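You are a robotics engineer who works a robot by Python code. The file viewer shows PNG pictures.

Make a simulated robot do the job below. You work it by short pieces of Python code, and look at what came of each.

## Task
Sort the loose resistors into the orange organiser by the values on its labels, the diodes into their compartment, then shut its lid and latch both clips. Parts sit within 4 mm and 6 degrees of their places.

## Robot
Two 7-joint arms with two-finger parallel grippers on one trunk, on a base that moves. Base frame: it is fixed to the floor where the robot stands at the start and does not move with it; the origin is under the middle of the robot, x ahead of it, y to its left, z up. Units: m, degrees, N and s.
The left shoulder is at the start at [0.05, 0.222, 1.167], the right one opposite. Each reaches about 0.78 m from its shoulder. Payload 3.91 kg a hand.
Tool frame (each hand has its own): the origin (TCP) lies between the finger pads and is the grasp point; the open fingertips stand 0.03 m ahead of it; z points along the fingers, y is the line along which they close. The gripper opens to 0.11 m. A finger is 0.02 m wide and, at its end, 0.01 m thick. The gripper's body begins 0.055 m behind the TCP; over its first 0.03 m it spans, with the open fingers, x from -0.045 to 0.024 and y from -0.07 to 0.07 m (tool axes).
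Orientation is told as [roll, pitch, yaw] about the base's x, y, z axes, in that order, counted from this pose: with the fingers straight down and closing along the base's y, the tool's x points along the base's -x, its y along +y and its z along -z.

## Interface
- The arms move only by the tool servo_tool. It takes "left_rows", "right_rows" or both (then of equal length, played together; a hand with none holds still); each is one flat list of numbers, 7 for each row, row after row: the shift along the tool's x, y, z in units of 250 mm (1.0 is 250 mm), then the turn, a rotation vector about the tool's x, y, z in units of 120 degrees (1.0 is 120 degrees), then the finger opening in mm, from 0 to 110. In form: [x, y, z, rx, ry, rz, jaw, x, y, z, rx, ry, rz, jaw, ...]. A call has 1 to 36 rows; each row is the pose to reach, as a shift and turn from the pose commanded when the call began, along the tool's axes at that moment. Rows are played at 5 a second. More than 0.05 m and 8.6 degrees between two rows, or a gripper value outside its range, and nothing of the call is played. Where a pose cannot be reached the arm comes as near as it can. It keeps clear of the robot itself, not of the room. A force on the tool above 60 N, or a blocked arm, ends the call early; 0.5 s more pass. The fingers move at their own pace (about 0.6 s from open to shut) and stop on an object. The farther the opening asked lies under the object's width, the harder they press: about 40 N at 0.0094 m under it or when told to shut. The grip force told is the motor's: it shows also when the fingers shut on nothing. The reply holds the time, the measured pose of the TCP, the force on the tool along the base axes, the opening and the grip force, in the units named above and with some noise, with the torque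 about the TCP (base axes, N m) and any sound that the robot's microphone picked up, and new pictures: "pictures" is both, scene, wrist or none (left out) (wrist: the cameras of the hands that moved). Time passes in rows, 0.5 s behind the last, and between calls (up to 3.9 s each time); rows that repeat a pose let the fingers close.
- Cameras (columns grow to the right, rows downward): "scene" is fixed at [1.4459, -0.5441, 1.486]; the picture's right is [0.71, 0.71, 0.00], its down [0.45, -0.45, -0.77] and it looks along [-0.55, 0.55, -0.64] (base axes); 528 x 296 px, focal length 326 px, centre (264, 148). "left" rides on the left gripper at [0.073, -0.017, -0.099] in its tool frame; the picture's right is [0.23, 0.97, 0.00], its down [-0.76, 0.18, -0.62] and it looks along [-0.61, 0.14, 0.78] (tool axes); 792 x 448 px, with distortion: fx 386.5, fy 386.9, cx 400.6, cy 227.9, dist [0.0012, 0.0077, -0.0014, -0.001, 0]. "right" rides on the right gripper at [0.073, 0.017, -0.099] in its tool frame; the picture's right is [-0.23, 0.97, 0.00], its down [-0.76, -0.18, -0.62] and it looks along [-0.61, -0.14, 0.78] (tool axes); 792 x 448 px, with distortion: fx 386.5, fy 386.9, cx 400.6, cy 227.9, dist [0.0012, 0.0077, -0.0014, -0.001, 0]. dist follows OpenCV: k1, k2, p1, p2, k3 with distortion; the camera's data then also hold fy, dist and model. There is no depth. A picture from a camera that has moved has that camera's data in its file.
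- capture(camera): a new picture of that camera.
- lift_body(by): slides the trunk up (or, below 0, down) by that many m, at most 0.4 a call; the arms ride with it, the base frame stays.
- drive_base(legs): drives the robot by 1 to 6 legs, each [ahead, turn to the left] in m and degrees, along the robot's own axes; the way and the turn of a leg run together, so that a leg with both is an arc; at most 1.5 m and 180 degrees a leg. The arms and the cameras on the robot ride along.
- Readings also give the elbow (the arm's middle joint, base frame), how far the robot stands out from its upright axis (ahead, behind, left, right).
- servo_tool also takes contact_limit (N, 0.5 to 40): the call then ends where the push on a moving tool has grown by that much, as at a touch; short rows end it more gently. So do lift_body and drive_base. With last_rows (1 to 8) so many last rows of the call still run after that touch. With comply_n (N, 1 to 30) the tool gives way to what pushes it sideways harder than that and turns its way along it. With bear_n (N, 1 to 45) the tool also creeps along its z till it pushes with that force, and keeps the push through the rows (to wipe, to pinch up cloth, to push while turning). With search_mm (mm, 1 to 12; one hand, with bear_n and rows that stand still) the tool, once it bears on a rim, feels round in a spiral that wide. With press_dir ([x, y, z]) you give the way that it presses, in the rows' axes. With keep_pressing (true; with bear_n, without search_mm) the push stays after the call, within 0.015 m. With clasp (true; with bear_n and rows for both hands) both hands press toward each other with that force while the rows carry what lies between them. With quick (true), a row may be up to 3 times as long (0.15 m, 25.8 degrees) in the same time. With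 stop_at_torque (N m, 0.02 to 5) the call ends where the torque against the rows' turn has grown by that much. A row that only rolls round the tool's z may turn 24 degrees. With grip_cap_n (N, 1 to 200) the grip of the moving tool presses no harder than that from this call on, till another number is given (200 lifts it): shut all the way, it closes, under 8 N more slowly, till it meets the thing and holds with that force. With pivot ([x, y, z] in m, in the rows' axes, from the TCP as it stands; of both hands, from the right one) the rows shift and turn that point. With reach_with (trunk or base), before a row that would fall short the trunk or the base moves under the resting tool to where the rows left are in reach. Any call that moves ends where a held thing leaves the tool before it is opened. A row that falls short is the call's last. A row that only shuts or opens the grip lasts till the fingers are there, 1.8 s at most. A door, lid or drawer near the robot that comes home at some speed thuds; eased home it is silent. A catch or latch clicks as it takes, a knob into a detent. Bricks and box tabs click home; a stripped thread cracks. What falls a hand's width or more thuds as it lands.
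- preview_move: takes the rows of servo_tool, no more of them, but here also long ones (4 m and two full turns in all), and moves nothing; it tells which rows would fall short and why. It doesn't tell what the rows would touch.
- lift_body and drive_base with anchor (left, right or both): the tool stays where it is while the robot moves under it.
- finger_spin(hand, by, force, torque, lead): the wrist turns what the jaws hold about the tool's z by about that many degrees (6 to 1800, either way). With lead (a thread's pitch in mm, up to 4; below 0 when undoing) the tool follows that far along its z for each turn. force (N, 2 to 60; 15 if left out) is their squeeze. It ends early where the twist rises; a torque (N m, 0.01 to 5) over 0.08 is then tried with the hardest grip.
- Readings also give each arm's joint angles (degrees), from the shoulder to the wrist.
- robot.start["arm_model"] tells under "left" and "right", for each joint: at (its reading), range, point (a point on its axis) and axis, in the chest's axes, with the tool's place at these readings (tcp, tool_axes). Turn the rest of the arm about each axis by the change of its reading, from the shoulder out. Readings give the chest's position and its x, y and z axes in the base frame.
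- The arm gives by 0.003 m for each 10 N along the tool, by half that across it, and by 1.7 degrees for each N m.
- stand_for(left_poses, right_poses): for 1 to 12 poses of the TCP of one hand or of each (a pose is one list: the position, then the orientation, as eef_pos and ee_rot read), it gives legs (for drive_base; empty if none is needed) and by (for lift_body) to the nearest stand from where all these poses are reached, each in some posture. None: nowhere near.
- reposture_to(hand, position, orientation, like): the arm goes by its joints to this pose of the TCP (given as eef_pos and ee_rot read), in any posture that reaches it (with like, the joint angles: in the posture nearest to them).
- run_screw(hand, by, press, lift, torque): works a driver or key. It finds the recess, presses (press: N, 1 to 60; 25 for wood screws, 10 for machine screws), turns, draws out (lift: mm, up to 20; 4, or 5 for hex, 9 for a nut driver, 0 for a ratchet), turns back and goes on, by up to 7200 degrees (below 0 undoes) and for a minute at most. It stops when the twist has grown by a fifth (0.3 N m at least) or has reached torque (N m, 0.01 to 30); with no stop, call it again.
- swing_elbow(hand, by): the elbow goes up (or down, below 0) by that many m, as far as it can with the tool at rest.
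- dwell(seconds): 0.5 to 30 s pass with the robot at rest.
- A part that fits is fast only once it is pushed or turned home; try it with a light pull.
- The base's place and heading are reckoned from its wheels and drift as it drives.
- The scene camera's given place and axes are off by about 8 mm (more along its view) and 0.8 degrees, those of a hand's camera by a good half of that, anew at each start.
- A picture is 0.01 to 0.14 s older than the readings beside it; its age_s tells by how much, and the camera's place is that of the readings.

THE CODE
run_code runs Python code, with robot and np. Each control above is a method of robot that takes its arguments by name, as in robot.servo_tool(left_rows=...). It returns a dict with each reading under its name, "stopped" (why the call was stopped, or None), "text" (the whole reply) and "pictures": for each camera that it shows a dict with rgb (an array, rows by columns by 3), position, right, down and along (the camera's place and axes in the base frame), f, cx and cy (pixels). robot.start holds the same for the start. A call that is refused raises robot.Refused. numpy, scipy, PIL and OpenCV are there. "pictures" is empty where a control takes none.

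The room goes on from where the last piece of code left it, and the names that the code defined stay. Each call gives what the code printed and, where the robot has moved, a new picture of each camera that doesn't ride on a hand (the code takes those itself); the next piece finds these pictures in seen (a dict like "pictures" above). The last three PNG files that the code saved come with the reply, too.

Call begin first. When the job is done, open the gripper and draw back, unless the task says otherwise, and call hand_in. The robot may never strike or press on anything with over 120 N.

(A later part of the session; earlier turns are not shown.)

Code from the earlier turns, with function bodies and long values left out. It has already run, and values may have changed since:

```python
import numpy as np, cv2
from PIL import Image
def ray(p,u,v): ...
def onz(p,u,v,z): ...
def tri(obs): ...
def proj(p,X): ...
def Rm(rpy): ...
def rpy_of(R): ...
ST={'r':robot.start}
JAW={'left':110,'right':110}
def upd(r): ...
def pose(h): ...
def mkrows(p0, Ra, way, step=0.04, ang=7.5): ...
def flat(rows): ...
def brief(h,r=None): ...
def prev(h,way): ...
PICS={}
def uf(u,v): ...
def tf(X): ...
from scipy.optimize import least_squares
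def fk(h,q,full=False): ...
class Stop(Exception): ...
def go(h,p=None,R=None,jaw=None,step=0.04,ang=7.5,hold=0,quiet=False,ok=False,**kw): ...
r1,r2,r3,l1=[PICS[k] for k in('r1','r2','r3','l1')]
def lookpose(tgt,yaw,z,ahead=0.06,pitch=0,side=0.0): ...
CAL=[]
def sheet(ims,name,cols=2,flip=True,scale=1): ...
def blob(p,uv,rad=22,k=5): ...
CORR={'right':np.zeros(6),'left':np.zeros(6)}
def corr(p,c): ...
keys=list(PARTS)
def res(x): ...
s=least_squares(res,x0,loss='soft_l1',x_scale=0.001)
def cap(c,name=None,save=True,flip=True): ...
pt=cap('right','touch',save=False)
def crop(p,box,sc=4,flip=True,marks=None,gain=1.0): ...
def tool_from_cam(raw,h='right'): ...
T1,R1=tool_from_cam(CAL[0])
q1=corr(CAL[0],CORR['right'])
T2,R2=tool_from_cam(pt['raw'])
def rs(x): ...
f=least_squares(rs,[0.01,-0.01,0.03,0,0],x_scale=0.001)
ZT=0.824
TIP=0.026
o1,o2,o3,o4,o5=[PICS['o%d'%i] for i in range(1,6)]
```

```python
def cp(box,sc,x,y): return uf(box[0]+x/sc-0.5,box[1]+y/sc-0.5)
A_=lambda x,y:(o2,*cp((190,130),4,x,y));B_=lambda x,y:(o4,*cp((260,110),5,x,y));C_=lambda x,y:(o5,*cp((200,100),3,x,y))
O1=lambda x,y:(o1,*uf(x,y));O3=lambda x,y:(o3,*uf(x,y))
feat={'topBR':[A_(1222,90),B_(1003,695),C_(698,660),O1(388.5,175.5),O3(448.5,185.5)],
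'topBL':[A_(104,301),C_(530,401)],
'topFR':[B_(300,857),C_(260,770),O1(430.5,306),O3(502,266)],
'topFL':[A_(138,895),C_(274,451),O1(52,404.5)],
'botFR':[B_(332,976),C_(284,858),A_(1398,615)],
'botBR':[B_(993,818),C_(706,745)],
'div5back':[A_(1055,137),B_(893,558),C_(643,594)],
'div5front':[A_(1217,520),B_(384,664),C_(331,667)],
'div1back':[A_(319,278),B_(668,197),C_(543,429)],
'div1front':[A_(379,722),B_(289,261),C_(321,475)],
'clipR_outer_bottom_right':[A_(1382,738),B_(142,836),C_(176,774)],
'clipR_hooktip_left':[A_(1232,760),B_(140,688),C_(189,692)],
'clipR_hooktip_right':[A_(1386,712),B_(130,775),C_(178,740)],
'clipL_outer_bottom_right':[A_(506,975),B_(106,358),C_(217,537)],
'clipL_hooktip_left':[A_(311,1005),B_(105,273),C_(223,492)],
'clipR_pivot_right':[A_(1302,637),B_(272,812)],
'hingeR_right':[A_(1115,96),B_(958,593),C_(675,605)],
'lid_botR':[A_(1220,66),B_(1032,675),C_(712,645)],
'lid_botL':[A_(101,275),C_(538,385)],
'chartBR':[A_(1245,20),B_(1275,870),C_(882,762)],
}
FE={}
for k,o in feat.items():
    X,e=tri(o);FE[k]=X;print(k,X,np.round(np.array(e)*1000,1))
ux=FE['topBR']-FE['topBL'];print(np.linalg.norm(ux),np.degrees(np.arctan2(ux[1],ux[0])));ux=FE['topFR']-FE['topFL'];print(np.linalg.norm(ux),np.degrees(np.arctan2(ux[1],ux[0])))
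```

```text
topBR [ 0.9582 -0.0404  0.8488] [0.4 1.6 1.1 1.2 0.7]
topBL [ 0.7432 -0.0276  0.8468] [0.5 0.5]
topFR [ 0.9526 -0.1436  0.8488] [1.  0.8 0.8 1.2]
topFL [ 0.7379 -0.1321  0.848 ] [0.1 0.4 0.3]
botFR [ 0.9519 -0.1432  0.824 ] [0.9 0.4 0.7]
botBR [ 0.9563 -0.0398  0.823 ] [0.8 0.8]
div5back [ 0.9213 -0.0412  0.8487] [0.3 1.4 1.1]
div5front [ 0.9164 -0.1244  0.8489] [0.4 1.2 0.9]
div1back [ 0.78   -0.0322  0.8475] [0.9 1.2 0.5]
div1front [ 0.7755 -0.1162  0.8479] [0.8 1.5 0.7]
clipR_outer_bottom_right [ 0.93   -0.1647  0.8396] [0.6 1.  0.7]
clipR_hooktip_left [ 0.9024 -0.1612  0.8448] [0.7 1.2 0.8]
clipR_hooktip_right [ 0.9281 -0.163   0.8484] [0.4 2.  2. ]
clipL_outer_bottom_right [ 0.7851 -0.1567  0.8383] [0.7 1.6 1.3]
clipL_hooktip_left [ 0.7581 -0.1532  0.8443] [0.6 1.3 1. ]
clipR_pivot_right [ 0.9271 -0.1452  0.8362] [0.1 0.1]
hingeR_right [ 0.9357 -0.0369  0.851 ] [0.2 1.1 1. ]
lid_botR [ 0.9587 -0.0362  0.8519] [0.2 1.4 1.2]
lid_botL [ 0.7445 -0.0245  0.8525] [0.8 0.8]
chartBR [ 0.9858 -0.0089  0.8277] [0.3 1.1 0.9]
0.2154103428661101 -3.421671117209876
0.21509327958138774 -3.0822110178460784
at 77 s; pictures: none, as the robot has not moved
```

```python
def onplane(p,u,v,P0,n):
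    o,d=ray(p,u,v);return o+d*((np.array(P0)-o)@n)/(d@n)
for xx in (0.0086,0.004):
  for x,y in [(478,665),(420,682),(310,680),(275,590),(245,455),(170,455),(130,320),(105,200),(35,0),(1010,510),(1052,305),(1150,260),(1215,30)]:
    X=onplane(pt,*cp((290,200),6,x,y),T2+R2@[xx,0,0],R2[:,0]);print((x,y),(R2.T@(X-T2))*1000)
  print()
def ortho(p,c,size=(0.1,0.1),res=0.0002,z=None,yaw=90,gain=1.3):
    z=ZT+0.003 if z is None else z
    nx,ny=int(size[0]/res),int(size[1]/res)
    a=np.radians(yaw);up=np.array([np.cos(a),np.sin(a),0]);rt=np.array([np.sin(a),-np.cos(a),0])
    gx,gy=np.meshgrid((np.arange(nx)-(nx-1)/2)*res,-(np.arange(ny)-(ny-1)/2)*res)
    X=np.array([c[0],c[1],z])+gx[...,None]*rt+gy[...,None]*up
    D=X-np.array(p['position']);zc=D@p['along'];x=D@p['right']/zc;y=D@p['down']/zc
    k1,k2,p1,p2,k3=p.get('dist',np.zeros(5));r2=x*x+y*y;ra=1+k1*r2+k2*r2*r2
    xd=x*ra+2*p1*x*y+p2*(r2+2*x*x);yd=y*ra+p1*(r2+2*y*y)+2*p2*x*y
    u=(p['f']*xd+p['cx']).astype(np.float32);v=(p.get('fy',p['f'])*yd+p['cy']).astype(np.float32)
    im=cv2.remap(p['rgb'],u,v,cv2.INTER_CUBIC)
    return np.clip(im.astype(float)*gain,0,255).astype(np.uint8),X
q3=corr(CAL[3],CORR['right'])
Image.fromarray(np.hstack([ortho(q3,[1.161,-0.1085])[0],ortho(q3,[1.043,0.108],z=ZT+0.002)[0],ortho(o4,[1.043,0.108],z=ZT+0.002)[0]])).save('a.png')
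```

```text
(478, 665) [ 8.5994 11.2316 25.9382]
(420, 682) [ 8.5994 14.6664 26.4684]
(310, 680) [ 8.5994 20.7446 23.222 ]
(275, 590) [ 8.5994 21.4981 12.1826]
(245, 455) [ 8.5994 21.4278 -1.4709]
(170, 455) [ 8.5994 24.8272 -2.8065]
(130, 320) [  8.5994  24.9121 -14.1696]
(105, 200) [  8.5994  24.5717 -22.7115]
(35, 0) [  8.5994  25.0742 -34.9709]
(1010, 510) [  8.5994 -20.4914  21.1183]
(1052, 305) [  8.5994 -19.713   -0.1211]
(1150, 260) [  8.5994 -24.5731  -2.4713]
(1215, 30) [  8.5994 -24.2162 -20.1628]

(478, 665) [ 3.9997 10.7064 35.4677]
(420, 682) [ 3.9997 14.4053 36.0387]
(310, 680) [ 3.9997 20.9511 32.5425]
(275, 590) [ 3.9997 21.7626 20.654 ]
(245, 455) [ 3.9997 21.6868  5.9502]
(170, 455) [ 3.9997 25.3477  4.5119]
(130, 320) [ 3.9997 25.4392 -7.7253]
(105, 200) [  3.9997  25.0726 -16.9243]
(35, 0) [  3.9997  25.6138 -30.1267]
(1010, 510) [  3.9997 -23.4568  30.277 ]
(1052, 305) [  3.9997 -22.6185   7.4039]
(1150, 260) [  3.9997 -27.8525   4.8728]
(1215, 30) [  3.9997 -27.4682 -14.1795]
at 77 s; pictures: a.png
```

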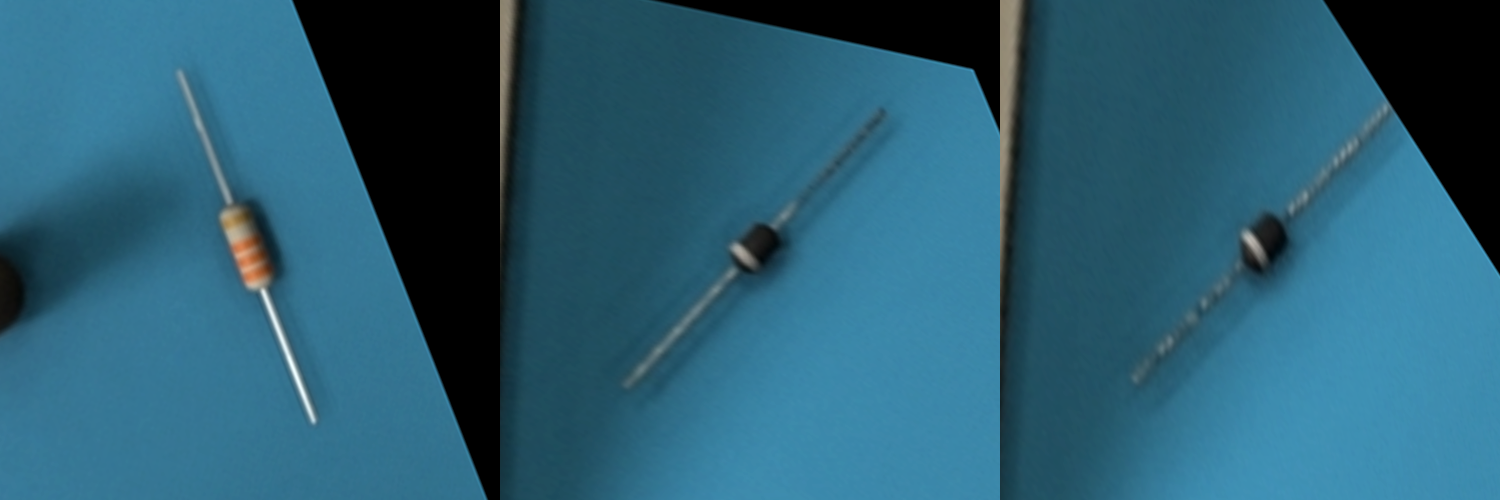

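```python
BC=(FE['topBR']+FE['topBL']+FE['topFR']+FE['topFL'])/4;BY=86.75;ZR=0.8483;print(BC)
ims=[ortho(p,BC,size=(0.25,0.13),res=0.00017,z=ZR,yaw=BY,gain=1.5)[0] for p in (o2,o1)]
Image.fromarray(np.vstack(ims)).save('a.png')
for p in (o2,o1,o3):
    im,X=ortho(p,BC,size=(0.24,0.13),res=0.0001,z=ZR,yaw=BY,gain=1)
    g=im[...,0].astype(float)
    for vv in (0.035,0.0):
        row=int(650-vv/0.0001);pr=g[row-40:row+40].mean(0)
        from scipy.signal import find_peaks,peak_widths
        pk,_=find_peaks(cv2.GaussianBlur(pr[None],(0,0),2)[0],prominence=18);w=peak_widths(pr,pk,0.5)
        print(vv,np.round(((w[2]+w[3])/2-1199.5)*0.1,1),np.round(w[0]*.1,1))
Image.fromarray(crop(o5,(380,100,560,260),7,gain=1.5)).save('b.png')
```

```text
[ 0.848  -0.0859  0.8481]
code24:11: PeakPropertyWarning: some peaks have a prominence of 0
  pk,_=find_peaks(cv2.GaussianBlur(pr[None],(0,0),2)[0],prominence=18);w=peak_widths(pr,pk,0.5)
code24:11: PeakPropertyWarning: some peaks have a width of 0
  pk,_=find_peaks(cv2.GaussianBlur(pr[None],(0,0),2)[0],prominence=18);w=peak_widths(pr,pk,0.5)
0.035 [-105.5  -71.1  -36.1    0.2   34.2   68.9  103.6] [3.4 5.2 5.4 0.  5.7 7.1 8.8]
0.0 [-104.2  -70.6  -51.1  -35.2  -21.    -0.5   11.    34.9   69.7  103.8] [ 0.   0.  14.5  0.   0.   5.2  0.   4.5  5.7  7.9]
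0.035 [-105.6  -61.6   -1.    34.    68.5  102.9] [4.  0.  3.8 0.  4.8 5.1]
0.0 [-102.1  -76.7   -1.1   33.1   69.    85.6  101. ] [11.  13.1  4.3  5.6  3.7 13.4  9.5]
0.035 [-70.6 -35.4  -0.2  35.1  70.8 105.8] [0.  4.3 4.5 4.4 0.  0. ]
0.0 [-70.2 -44.8 -14.8  -1.2  16.2  35.4  45.4  70.8 105.7] [ 0.  24.6  0.   6.7 13.7  0.   0.   4.2  3.7]
at 77 s; pictures: a.png, b.png
```

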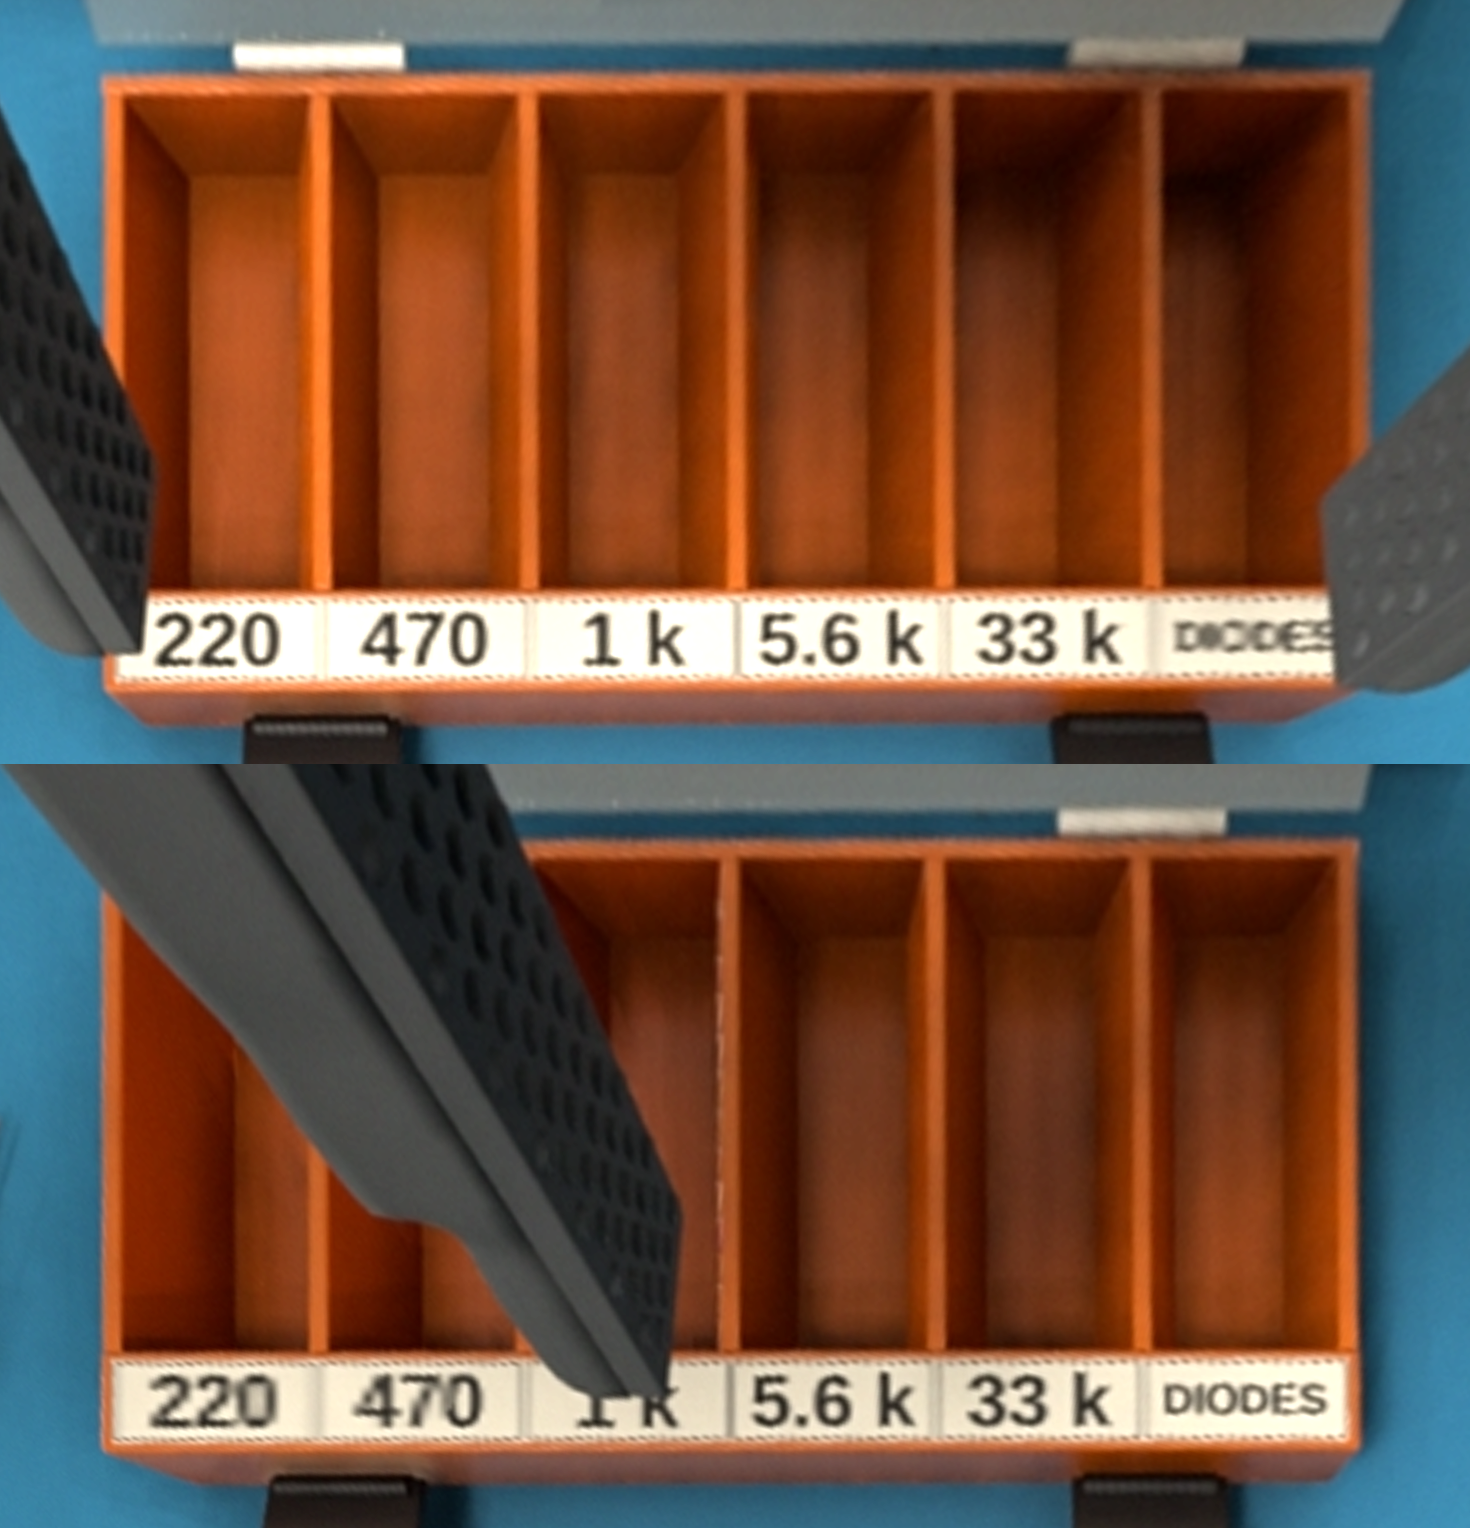

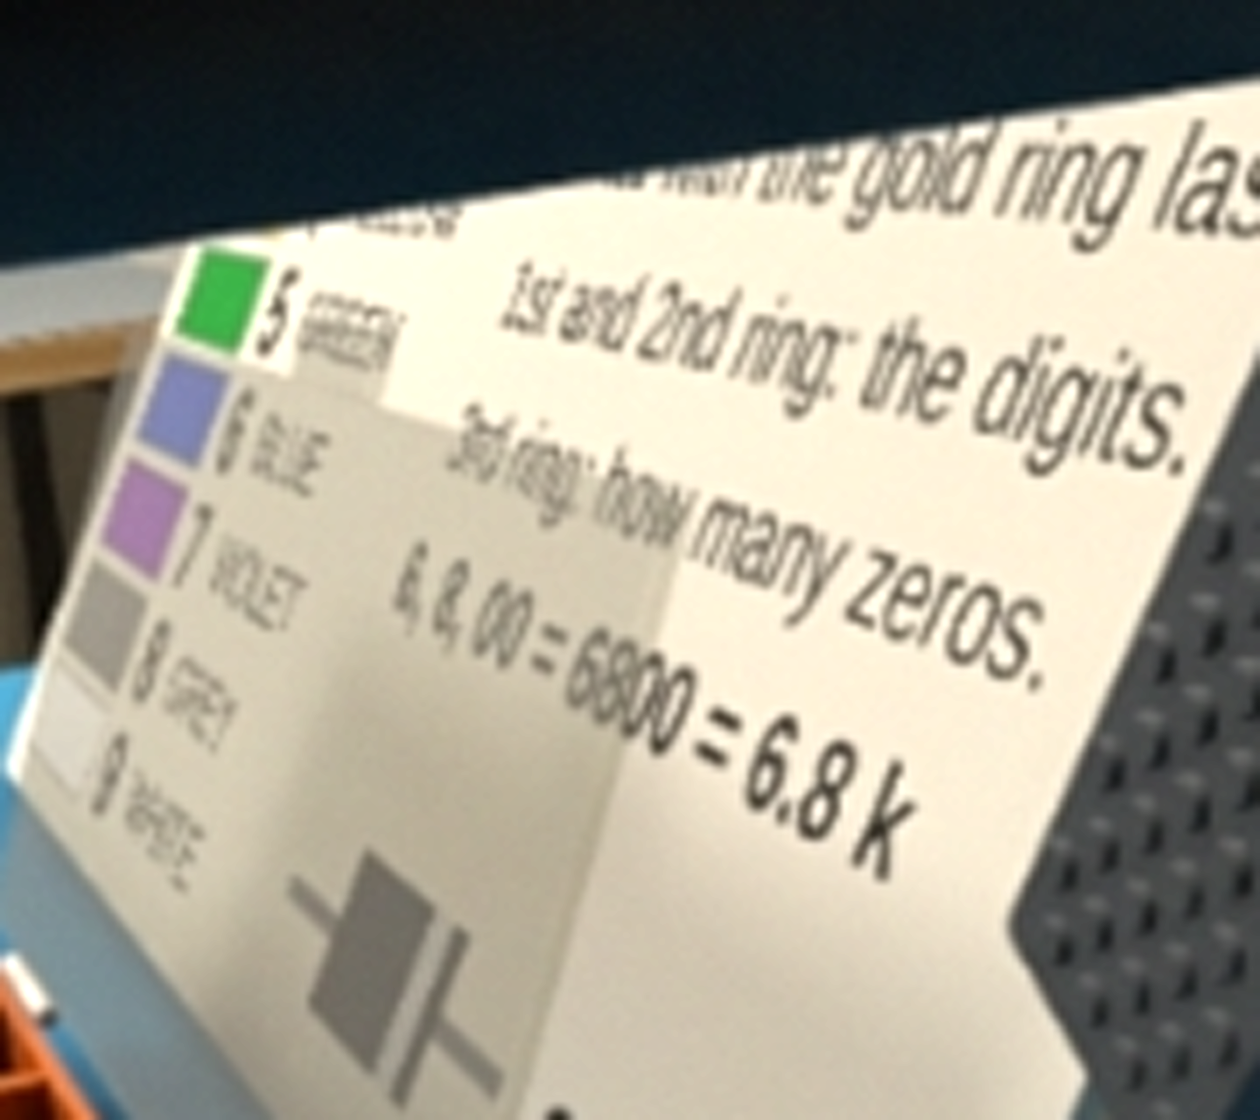

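```python
a=np.radians(BY);BV=np.array([np.cos(a),np.sin(a),0]);BU=np.array([np.sin(a),-np.cos(a),0]);Z=np.array([0,0,1.])
BC=np.array([0.8476,-0.0859,0])
def bx(X): d=np.array(X)-BC;return np.array([d@BU,d@BV,d[2]])
def xb(u,v,z): return BC+u*BU+v*BV+z*Z
for nm,(x,y),uu in [('lidTR',(688,528),0.1065),('lidTL',(140,325),-0.1065)]:
    print(nm,bx(onplane(o5,*cp((380,100),7,x,y),xb(uu,0,0),BU)))
for k in FE: print(k,bx(FE[k]))
go('right',[1.15,-0.08,1.05],[0,0,150],hold=1)
go('right',[1.20,0.0,1.08],[0,-15,140],hold=4);cap('right','k1')
print(ST['r']['right_elbow'])
go('right',[1.20,0.0,1.16],[0,-40,140],hold=4);cap('right','k2')
```

```text
lidTR [0.1065 0.0952 0.9451]
lidTL [-0.1065  0.0956  0.9477]
topBR [0.1079 0.0517 0.8488]
topBL [-0.1075  0.0523  0.8468]
topFR [ 0.1081 -0.0517  0.8488]
topFL [-0.107  -0.0523  0.848 ]
botFR [ 0.1074 -0.0513  0.824 ]
botBR [0.1059 0.0522 0.823 ]
div5back [0.0711 0.0488 0.8487]
div5front [ 0.0709 -0.0345  0.8489]
div1back [-0.0705  0.0498  0.8475]
div1front [-0.0703 -0.0343  0.8479]
clipR_outer_bottom_right [ 0.0868 -0.074   0.8396]
clipR_hooktip_left [ 0.059  -0.0721  0.8448]
clipR_hooktip_right [ 0.0847 -0.0724  0.8484]
clipL_outer_bottom_right [-0.0584 -0.0742  0.8383]
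clipL_hooktip_left [-0.0855 -0.0723  0.8443]
clipR_pivot_right [ 0.0828 -0.0547  0.8362]
hingeR_right [0.0852 0.0539 0.851 ]
lid_botR [0.1081 0.0559 0.8519]
lid_botL [-0.1064  0.0555  0.8525]
chartBR [0.1336 0.0847 0.8277]
right pos [1.1516, -0.0817, 1.0511] rot [0.1, 0.1, 149.7] F [0.1, 0.3, 0.6] gap 0.1099 gF 0.0 q [117.7, 54.4, -113.2, 97.9, 105.6, -87.9, -22.9] stop None
right pos [1.1976, 0.0005, 1.0784] rot [0.1, -15.3, 140.4] F [0.0, 0.7, -0.9] gap 0.1099 gF 0.1 q [112.3, 52.9, -107.7, 74.9, 111.2, -81.1, -33.6] stop None
[1.3022, -0.309, 1.239]
right pos [1.2005, 0.0012, 1.1606] rot [-0.1, -40.0, 140.0] F [-0.9, -0.2, -0.2] gap 0.1099 gF 0.1 q [114.7, 62.8, -99.2, 77.4, 122.9, -73.2, -38.8] stop None
at 82 s; pictures: scene, k1.png, k2.png
```

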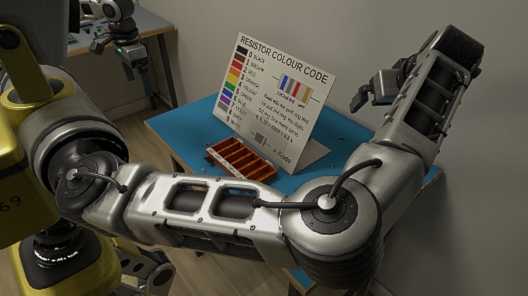

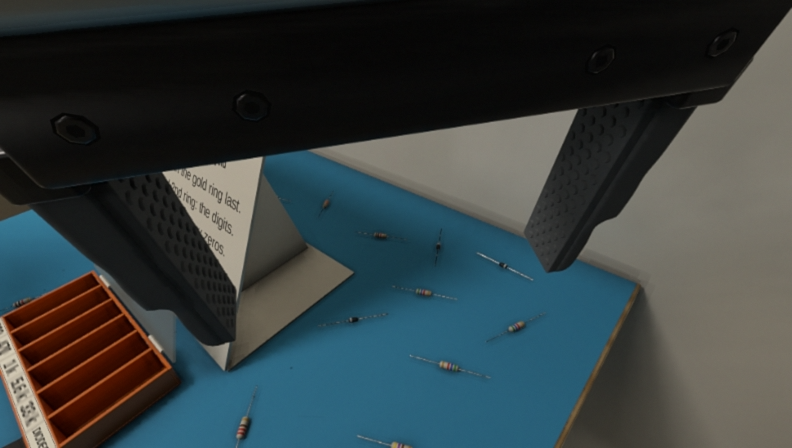

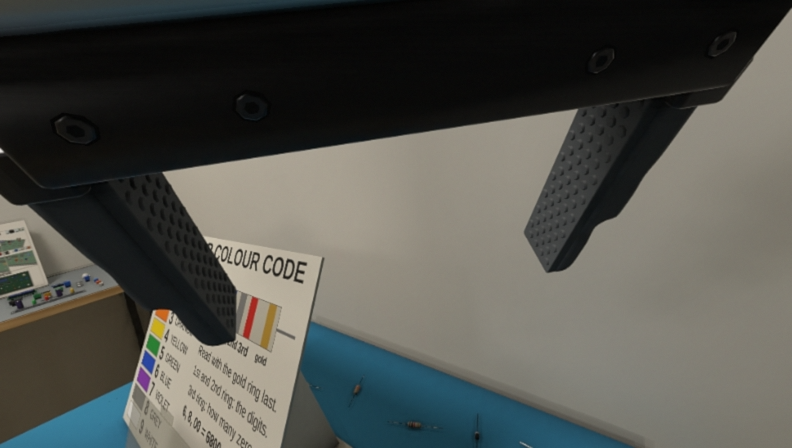

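```python
k1,k2=PICS['k1'],PICS['k2']
print(tri([(k1,*uf(327,203)),(k2,*uf(358,390))]),onz(k1,*uf(327,203),0.827),onz(k1,*uf(286,200),0.827))
print('chartTR',onplane(k2,*uf(322,257),xb(0.1336,0,0),BU),bx(onplane(k2,*uf(322,257),xb(0.1336,0,0),BU)))
for n,uv in dict(footBR=(354,273),strut=(307,246),chartBR=(228,370),tableBR=(639,286),tableB=(305,151)).items(): print(n,onz(k1,*uf(*uv),ZT),bx(onz(k1,*uf(*uv),ZT)))
print('chartBL',bx(onz(k2,*uf(124,418),0.827)),bx(onz(l1,*uf(289,192),0.827)))
p=[1.2,0.06,1.12];R=Rm([0,-15,165])
print(prev('right',[(p,R,110)])['text'])
go('right',p,R,hold=4);cap('right','k3');print(ST['r']['right_elbow'])
```

```text
(array([0.8881, 0.2303, 0.8498]), [0.00047039068423430805, 0.00047039068423449047]) [0.8609 0.2532 0.827 ] [0.7979 0.2241 0.827 ]
chartTR [0.9937 0.1309 1.093 ] [0.1336 0.2248 1.093 ]
footBR [0.997  0.1626 0.824 ] [0.1351 0.2565 0.824 ]
strut [0.9087 0.1661 0.824 ] [0.0468 0.255  0.824 ]
chartBR [ 0.983  -0.0069  0.824 ] [0.1307 0.0865 0.824 ]
tableBR [1.2769 0.3244 0.824 ] [0.4053 0.434  0.824 ]
tableB [0.6871 0.3658 0.824 ] [-0.1858  0.4419  0.824 ]
chartBL [-0.2884  0.0907  0.827 ] [-0.2784  0.0823  0.827 ]
every row is in reach
right pos [1.2008, 0.0597, 1.1193] rot [0.2, -14.8, 164.6] F [1.2, -0.7, -0.9] gap 0.1099 gF 0.1 q [108.2, 30.4, -104.8, 32.0, 117.5, -97.1, -74.9] stop None
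[1.2158, -0.2302, 1.2467]
at 84 s; pictures: scene, k3.png
```

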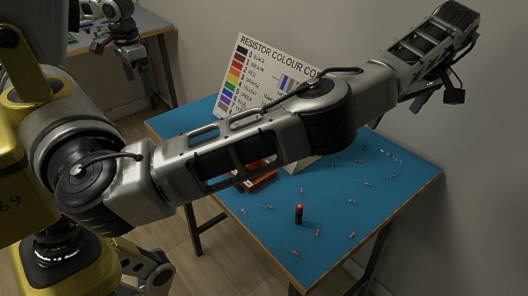

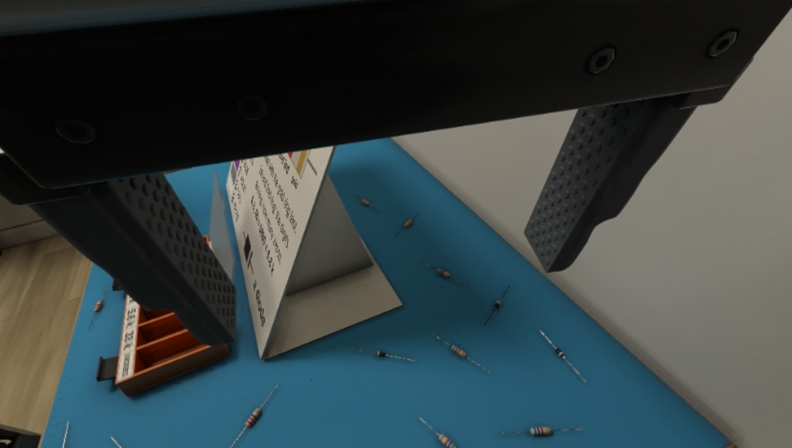

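```python
from scipy.ndimage import map_coordinates
def measure(p,guess,rad=0.00325,yaw=90,search=0.015,ang0=None):
    res=0.0002
    im,X=ortho(p,guess,size=(0.11,0.11),res=res,z=ZT+rad,yaw=90,gain=1)
    w=cv2.GaussianBlur(im.astype(np.float32),(0,0),1.0);s=(w[...,0]+4)/(w[...,2]+4)
    m=(s>0.7).astype(np.uint8)
    m=cv2.morphologyEx(m,cv2.MORPH_CLOSE,cv2.getStructuringElement(cv2.MORPH_ELLIPSE,(9,9)))
    m=cv2.morphologyEx(m,cv2.MORPH_OPEN,cv2.getStructuringElement(cv2.MORPH_ELLIPSE,(19,19)))
    n,lab,st,ce=cv2.connectedComponentsWithStats(m);c0=(im.shape[0]-1)/2;best=None
    for i in range(1,n):
        d=np.linalg.norm(ce[i]-c0)*res;A=st[i,4]*(res*1000)**2
        if d<search and 45<A<260 and (best is None or d<best[0]): best=(d,ce[i],A)
    if best is None: return None
    c=best[1]
    sc=np.clip(s,0,0.9);rid=np.clip(sc-cv2.morphologyEx(sc,cv2.MORPH_OPEN,np.ones((15,15),np.uint8)),0,0.3)
    t=np.concatenate([np.arange(-36,-11,0.4),np.arange(11,36,0.4)])/1000/res
    bs=(-1,0,0)
    for a in (np.arange(0,180,0.5) if ang0 is None else np.arange(ang0-15,ang0+15,0.25)):
        d=np.array([np.cos(np.radians(a)),-np.sin(np.radians(a))]);nn=np.array([-d[1],d[0]])
        for o in np.arange(-6,6.1,1):
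            P=c+o*nn+t[:,None]*d;v=map_coordinates(rid,[P[:,1],P[:,0]],order=1).mean()
            if v>bs[0]: bs=(v,a,o)
    v,a,o=bs;d=np.array([np.cos(np.radians(a)),-np.sin(np.radians(a))]);nn=np.array([-d[1],d[0]])
    c2=c+o*nn*0.7
    xy=np.array([guess[0]+(c2[0]-c0)*res,guess[1]-(c2[1]-c0)*res])
    return dict(xy=xy,ang=a%180,score=v,area=best[2],off=o*res*1000)
def partview(p,m,rad=0.00325,gain=1.5):
    im=ortho(p,m['xy'],size=(0.09,0.026),res=0.0001,z=ZT+rad,yaw=m['ang']+90,gain=gain)[0].copy()
    h,w=im.shape[:2]
    for x in (-380,0,380): cv2.line(im,(w//2+x,0),(w//2+x,40),(255,255,0),1)
    for x in (0,w-40): cv2.line(im,(x,h//2),(x+40,h//2),(255,255,0),1)
    return im
INFO={}
src=dict(A=corr(CAL[2],CORR['right']),B=k1,C=k3,D=k3,E=k3,F=o5,G=corr(CAL[1],CORR['right']),H=q3,I=corr(CAL[6],CORR['right']),J=o4,M=o4,K=o2,L=o2,N=k3,O=k3,d1=q3,d2=k3,d3=k3)
G0={k:s_ for k,s_ in zip(keys,s.x[7:7+2*len(keys)].reshape(-1,2))}
G0.update(K=onz(o2,*uf(160,331),.827)[:2],L=onz(o2,*uf(333,412),.827)[:2],N=onz(k3,*uf(408,223),.827)[:2],O=onz(k3,*uf(365,202),.827)[:2],d1=[1.043,0.108],d2=onz(k3,*uf(497,305),.828)[:2],d3=onz(k3,*uf(560,354),.828)[:2])
ims=[]
for k,p in src.items():
    rad=0.004 if k[0]=='d' else 0.00325
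    m=measure(p,G0[k],rad)
    if m is None: print(k,'none',G0[k]);m=dict(xy=np.array(G0[k]),ang=0)
    INFO[k]=m;print(k,m,bx([*m['xy'],0])[:2])
    im=partview(p,m,rad);cv2.putText(im,k,(10,50),0,1.5,(255,255,255),3);ims.append(im)
sheet(ims,'a',cols=3,flip=False,scale=0.6)
```

```text
Traceback (most recent call last):
  File "code27", line 35, in <module>
    src=dict(A=corr(CAL[2],CORR['right']),B=k1,C=k3,D=k3,E=k3,F=o5,G=corr(CAL[1],CORR['right']),H=q3,I=corr(CAL[6],CORR['right']),J=o4,M=o4,K=o2,L=o2,N=k3,O=k3,d1=q3,d2=k3,d3=k3)
                                                 ^^
NameError: name 'k3' is not defined
at 84 s; pictures: none, as the robot has not moved
```

```python
k3=PICS['k3']
src=dict(A=corr(CAL[2],CORR['right']),B=k1,C=k1,D=k3,E=k3,F=o4,G=corr(CAL[1],CORR['right']),H=q3,I=corr(CAL[6],CORR['right']),J=o4,M=o4,K=o2,L=o2,N=k3,O=k3,d1=q3,d2=k3,d3=k3)
G0={k:s_ for k,s_ in zip(keys,s.x[7:7+2*len(keys)].reshape(-1,2))}
G0.update(K=onz(o2,*uf(160,331),.827)[:2],L=onz(o2,*uf(333,412),.827)[:2],N=onz(k3,*uf(408,223),.827)[:2],O=onz(k3,*uf(365,202),.827)[:2],d1=[1.043,0.108],d2=onz(k3,*uf(497,305),.828)[:2],d3=onz(k3,*uf(560,354),.828)[:2])
ims=[]
for k,p in src.items():
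    rad=0.004 if k[0]=='d' else 0.00325
    m=measure(p,G0[k],rad)
    if m is None: print(k,'none',G0[k]);m=dict(xy=np.array(G0[k]),ang=0)
    INFO[k]=m;print(k,m,bx([*m['xy'],0])[:2])
    im=partview(p,m,rad);cv2.putText(im,k,(10,50),0,1.5,(255,255,255),3);ims.append(im)
sheet(ims,'a',cols=3,flip=False,scale=0.6)
```

```text
A {'xy': array([1.1616, 0.0336]), 'ang': np.float64(21.0), 'score': np.float32(0.16149399), 'area': np.float64(135.12000000000003), 'off': np.float64(0.2)} [0.3067 0.1371]
B {'xy': array([1.1557, 0.1166]), 'ang': np.float64(17.5), 'score': np.float32(0.15463398), 'area': np.float64(121.40000000000002), 'off': np.float64(0.2)} [0.2961 0.2197]
C {'xy': array([1.1896, 0.1952]), 'ang': np.float64(62.5), 'score': np.float32(0.061677076), 'area': np.float64(124.40000000000002), 'off': np.float64(0.0)} [0.3255 0.3   ]
D {'xy': array([1.086 , 0.1827]), 'ang': np.float64(19.0), 'score': np.float32(0.11574355), 'area': np.float64(125.24000000000002), 'off': np.float64(0.2)} [0.2228 0.2817]
E {'xy': array([0.9797, 0.237 ]), 'ang': np.float64(20.0), 'score': np.float32(0.0321869), 'area': np.float64(165.88000000000002), 'off': np.float64(0.4)} [0.1136 0.3299]
F {'xy': array([ 1.0441, -0.0308]), 'ang': np.float64(125.5), 'score': np.float32(0.2819452), 'area': np.float64(124.44000000000003), 'off': np.float64(0.0)} [0.1931 0.0661]
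G {'xy': array([ 1.2228, -0.0573]), 'ang': np.float64(92.0), 'score': np.float32(0.19675583), 'area': np.float64(121.80000000000003), 'off': np.float64(0.0)} [0.3729 0.0498]
H {'xy': array([ 1.1604, -0.108 ]), 'ang': np.float64(110.5), 'score': np.float32(0.29999995), 'area': np.float64(125.24000000000002), 'off': np.float64(-0.2)} [ 0.3135 -0.0043]
I {'xy': array([ 1.1626, -0.1882]), 'ang': np.float64(10.5), 'score': np.float32(0.24582793), 'area': np.float64(120.72000000000003), 'off': np.float64(0.0)} [ 0.3203 -0.0843]
J {'xy': array([ 1.0247, -0.137 ]), 'ang': np.float64(28.5), 'score': np.float32(0.29999995), 'area': np.float64(120.60000000000002), 'off': np.float64(0.0)} [ 0.1797 -0.041 ]
M {'xy': array([ 0.989 , -0.1948]), 'ang': np.float64(178.0), 'score': np.float32(0.26887828), 'area': np.float64(126.32000000000002), 'off': np.float64(0.0)} [ 0.1474 -0.1007]
K {'xy': array([ 0.6948, -0.0989]), 'ang': np.float64(71.0), 'score': np.float32(0.08899386), 'area': np.float64(122.96000000000002), 'off': np.float64(0.2)} [-0.1518 -0.0217]
L {'xy': array([ 0.7892, -0.1799]), 'ang': np.float64(167.5), 'score': np.float32(0.2999794), 'area': np.float64(116.24000000000002), 'off': np.float64(0.0)} [-0.053  -0.0971]
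N {'xy': array([0.859 , 0.2533]), 'ang': np.float64(123.5), 'score': np.float32(0.0134749515), 'area': np.float64(185.68000000000004), 'off': np.float64(0.0)} [-0.0079  0.3393]
O {'xy': array([0.7675, 0.2223]), 'ang': np.float64(3.5), 'score': np.float32(0.016524382), 'area': np.float64(206.96000000000004), 'off': np.float64(-0.6000000000000001)} [-0.0974  0.3032]
d1 none [1.043, 0.108]
d1 {'xy': array([1.043, 0.108]), 'ang': 0} [0.1841 0.2047]
d2 none [1.0589 0.2595]
d2 {'xy': array([1.0589, 0.2595]), 'ang': 0} [0.1914 0.3568]
d3 none [1.1435 0.2709]
d3 {'xy': array([1.1435, 0.2709]), 'ang': 0} [0.2752 0.373 ]
at 84 s; pictures: a.png
```

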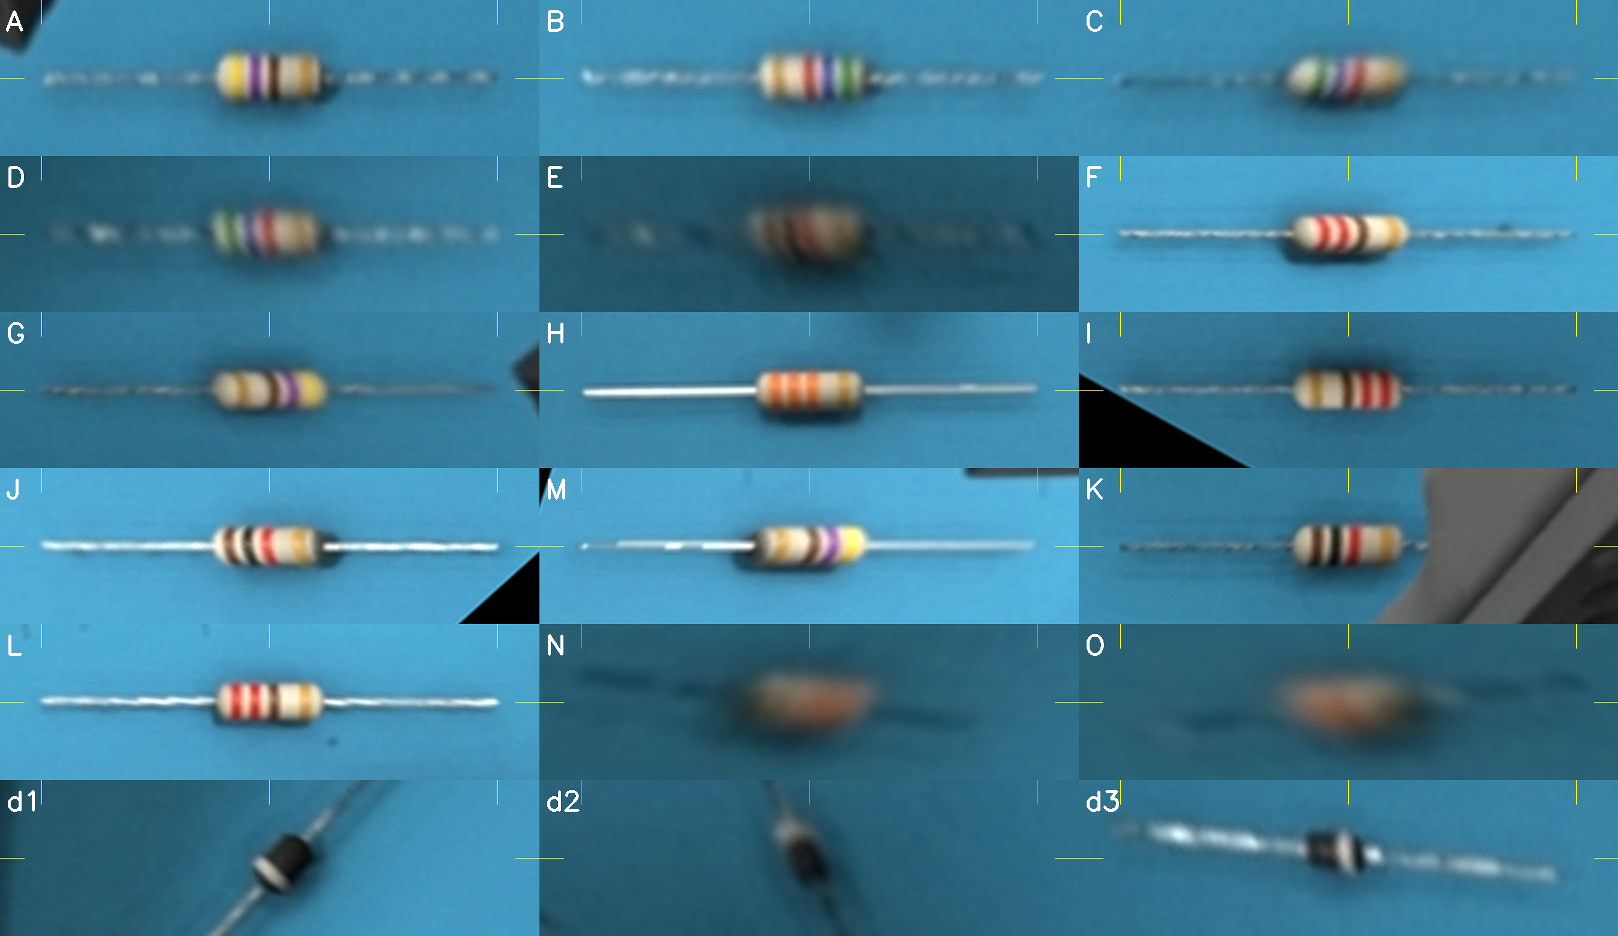

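```python
ZG=ZT+TIP+0.0008   # TCP height for a grasp
XOFF=-0.0009;YOFF=0.0002  # pad centre in the calibrated tool frame
def gpose(xy,yaw,dz=0.0,pitch=0.0):
    R=Rm([0,pitch,yaw])
    # pad point 3 mm above the fingertip sits over the part's centre
    p=np.array([xy[0],xy[1],ZT+0.0038+dz+0.0095*abs(np.sin(np.radians(pitch)))])-R@np.array([XOFF,YOFF,TIP-0.003])
    return p,R
def near(ang,pref): return pref+((ang-pref+90)%180-90)
def hover(k,yaw,h='right',jaw=26,dz=0.03,pitch=0,rad=0.00325,show=True):
    p,R=gpose(INFO[k]['xy'],yaw,dz,pitch)
    go(h,p,R,jaw=jaw,hold=3)
    pic=cap(h,'hov',save=False)
    m=measure(pic,INFO[k]['xy'],rad,ang0=INFO[k]['ang'])
    print(k,m,'shift mm',None if m is None else (m['xy']-INFO[k]['xy'])*1000)
    if m is not None: INFO[k]=m
    if show:
        pv=partview(pic,INFO[k],rad);im=pic['rgb'][::-1,::-1]
        out=np.zeros((448+260,900,3),np.uint8);out[:448,:792]=im;out[448:]=pv
        Image.fromarray(out).save('hov_%s.png'%k)
    return m
go('right',[1.12,-0.10,1.0],[0,0,90],jaw=26)
go('right',[*INFO['J']['xy'],0.94],[0,0,28.5])
hover('J',28.5)
```

```text
right pos [1.1211, -0.102, 0.9984] rot [-0.1, -0.4, 90.3] F [0.4, -0.3, 0.0] gap 0.0264 gF 0.0 q [119.1, 52.4, -122.9, 106.7, 103.9, -76.5, 44.3] stop None
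right pos [1.0236, -0.1375, 0.9425] rot [-0.4, 0.2, 28.4] F [0.1, 0.2, -0.4] gap 0.0264 gF 0.1 q [111.2, 39.5, -123.0, 114.7, 98.0, -66.5, 127.1] stop None
right pos [1.0246, -0.1365, 0.8796] rot [0.2, 0.3, 28.5] F [0.5, 0.5, 0.7] gap 0.0264 gF 0.0 q [101.4, 38.4, -124.1, 111.9, 88.7, -61.5, 129.5] stop None
J {'xy': array([ 1.0246, -0.1377]), 'ang': np.float64(28.5), 'score': np.float32(0.2564124), 'area': np.float64(112.48000000000002), 'off': np.float64(0.0)} shift mm [-0.1135 -0.6942]
Traceback (most recent call last):
  File "code29", line 24, in <module>
    hover('J',28.5)
    ~~~~~^^^^^^^^^^
  File "code29", line 19, in hover
    out=np.zeros((448+260,900,3),np.uint8);out[:448,:792]=im;out[448:]=pv
                                                             ~~~^^^^^^
ValueError: could not broadcast input array from shape (260,899,3) into shape (260,900,3)
at 90 s; pictures: scene
```

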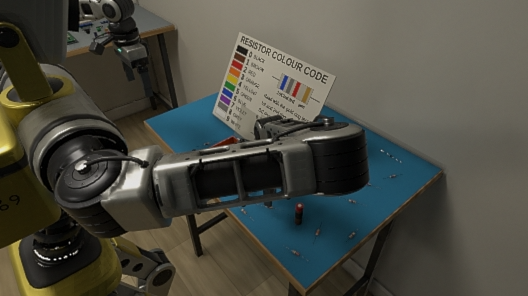

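```python
def hovimg(pic,k,rad=0.00325):
    pv=partview(pic,INFO[k],rad);im=pic['rgb'][::-1,::-1]
    out=np.zeros((448+pv.shape[0],pv.shape[1],3),np.uint8);out[:448,:792]=im;out[448:]=pv
    return out
def hover(k,yaw,h='right',jaw=26,dz=0.03,pitch=0,rad=0.00325,show=True):
    p,R=gpose(INFO[k]['xy'],yaw,dz,pitch)
    go(h,p,R,jaw=jaw,hold=3,step=0.02)
    pic=cap(h,'hov',save=False)
    m=measure(pic,INFO[k]['xy'],rad,ang0=INFO[k]['ang'])
    print(k,m,'shift mm',None if m is None else (m['xy']-INFO[k]['xy'])*1000)
    if m is not None: INFO[k]=m
    if show: Image.fromarray(hovimg(pic,k,rad)).save('hov_%s.png'%k)
    return m
Image.fromarray(hovimg(PICS['hov'],'J')).save('hov.png')
p,R=gpose(INFO['J']['xy'],28.5,0.006);go('right',p,R,jaw=18,step=0.01,hold=2)
p,R=gpose(INFO['J']['xy'],28.5,0);print(p);r=go('right',p,R,step=0.003,hold=2,contact_limit=4,ok=True)
pic=cap('right','pre',save=False);Image.fromarray(crop(pic,(250,130,550,448),3,gain=1.4)).save('a.png')
```

```text
right pos [1.0232, -0.1376, 0.8581] rot [0.2, -0.2, 28.4] F [-0.9, 0.2, -0.3] gap 0.0184 gF 0.0 q [98.4, 37.3, -125.2, 110.7, 85.2, -59.5, 131.1] stop None
[ 1.0239 -0.1383  0.8508]
right pos [1.0243, -0.137, 0.8501] rot [-0.3, -0.4, 28.4] F [-0.5, 0.2, 0.2] gap 0.0184 gF 0.0 q [97.5, 36.8, -125.4, 110.0, 84.8, -59.4, 131.1] stop None
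at 92 s; pictures: scene, hov.png, a.png
```

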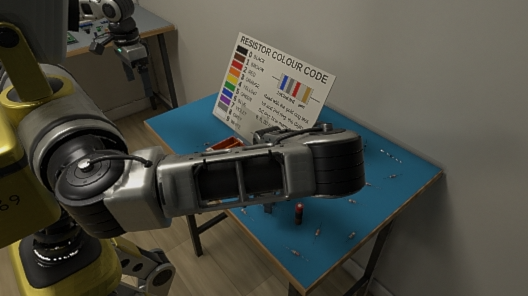

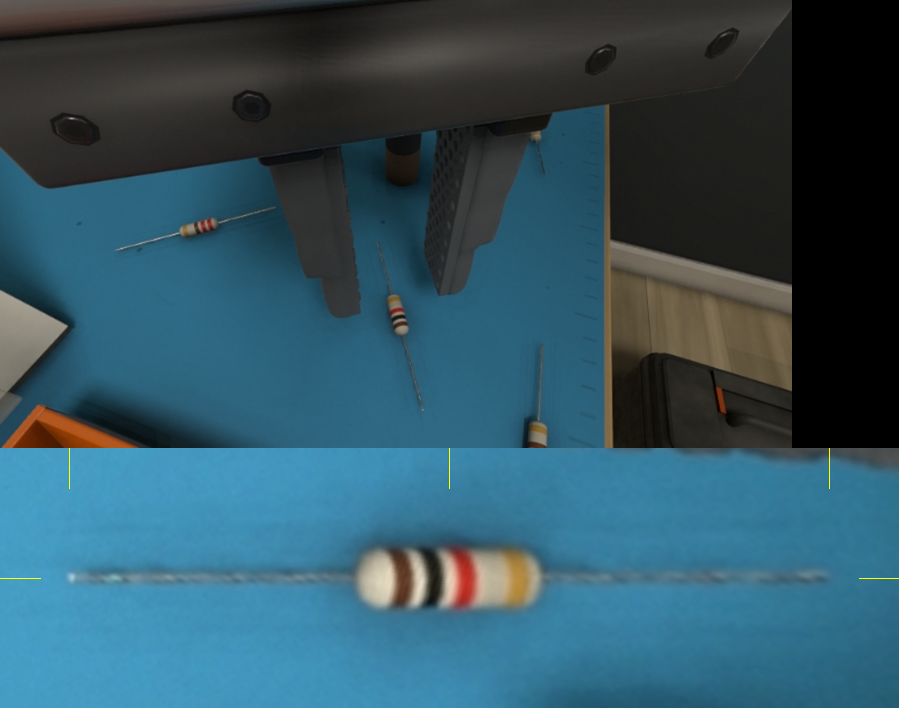

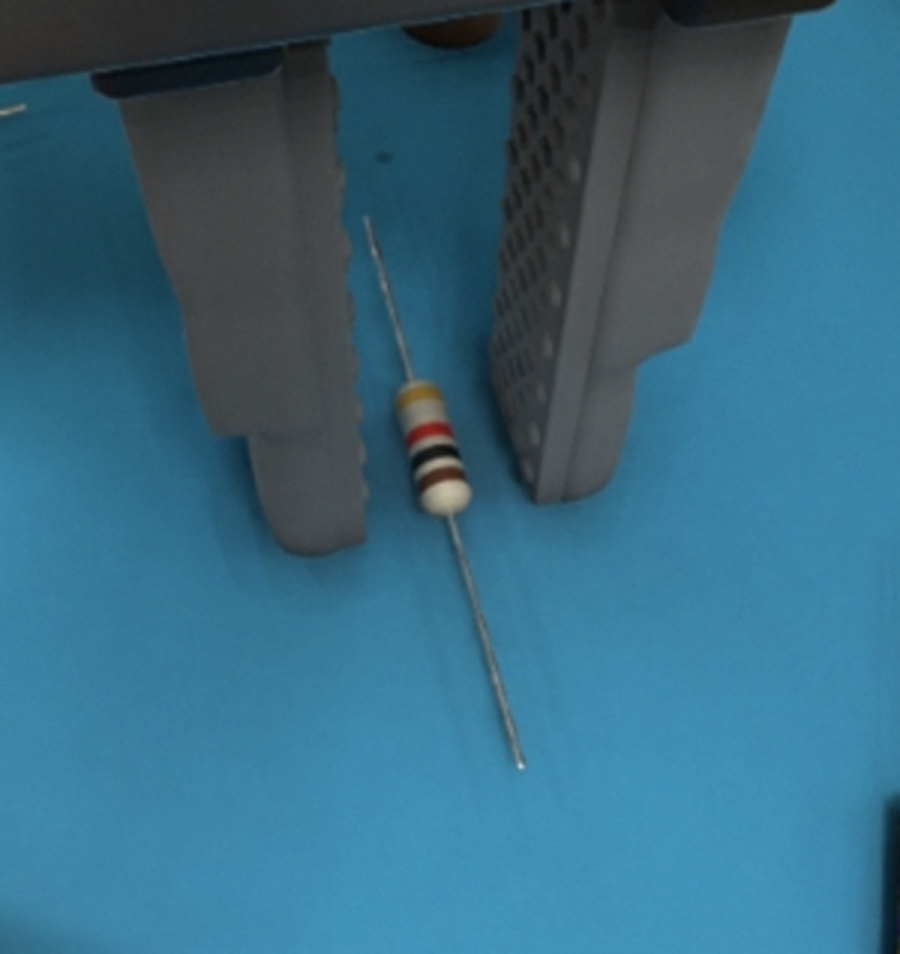

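```python
def jawonly(h,j,n=1,**kw):
    JAW[h]=j
    r=upd(robot.servo_tool(**{h+'_rows':[0,0,0,0,0,0,float(j)]*n},**kw));brief(h);return r
r=jawonly('right',0,3,grip_cap_n=10);print([l for l in r['text'].split('\n') if not l.startswith(('left','right_'))])
p,R=pose('right');go('right',p+[0,0,0.03],R,step=0.01,hold=2)
pic=cap('right','held',save=False);Image.fromarray(crop(pic,(250,130,550,448),3,gain=1.4)).save('a.png')
```

```text
right pos [1.024, -0.1385, 0.8494] rot [-0.2, 0.0, 28.5] F [-0.1, -0.5, 0.0] gap 0.0055 gF 12.4 q [97.3, 36.9, -125.3, 109.7, 85.1, -59.3, 130.6] stop None
['time: 93.5', "right joints allow a turn about the tool's z of: [40.0, -300.0]", 'trunk travel left (down, up): [-0.409, 0.073]', 'robot x, y, heading: [0.8441, -0.5186, 86.8]', 'stands out: [0.45, 0.293, 0.574, 0.458]', 'chest position: [0.8428, -0.5168, 1.1695]', 'chest axes: [[0.055, 0.9985, 0.0], [-0.9985, 0.055, 0.0], [0.0, 0.0, 1.0]]', 'stops so far: 1']
right pos [1.0239, -0.1379, 0.8805] rot [-0.2, 0.0, 28.5] F [0.3, -0.1, -0.5] gap 0.0055 gF 12.1 q [100.8, 38.7, -123.2, 112.2, 88.2, -62.6, 129.8] stop None
at 95 s; pictures: scene, a.png
```

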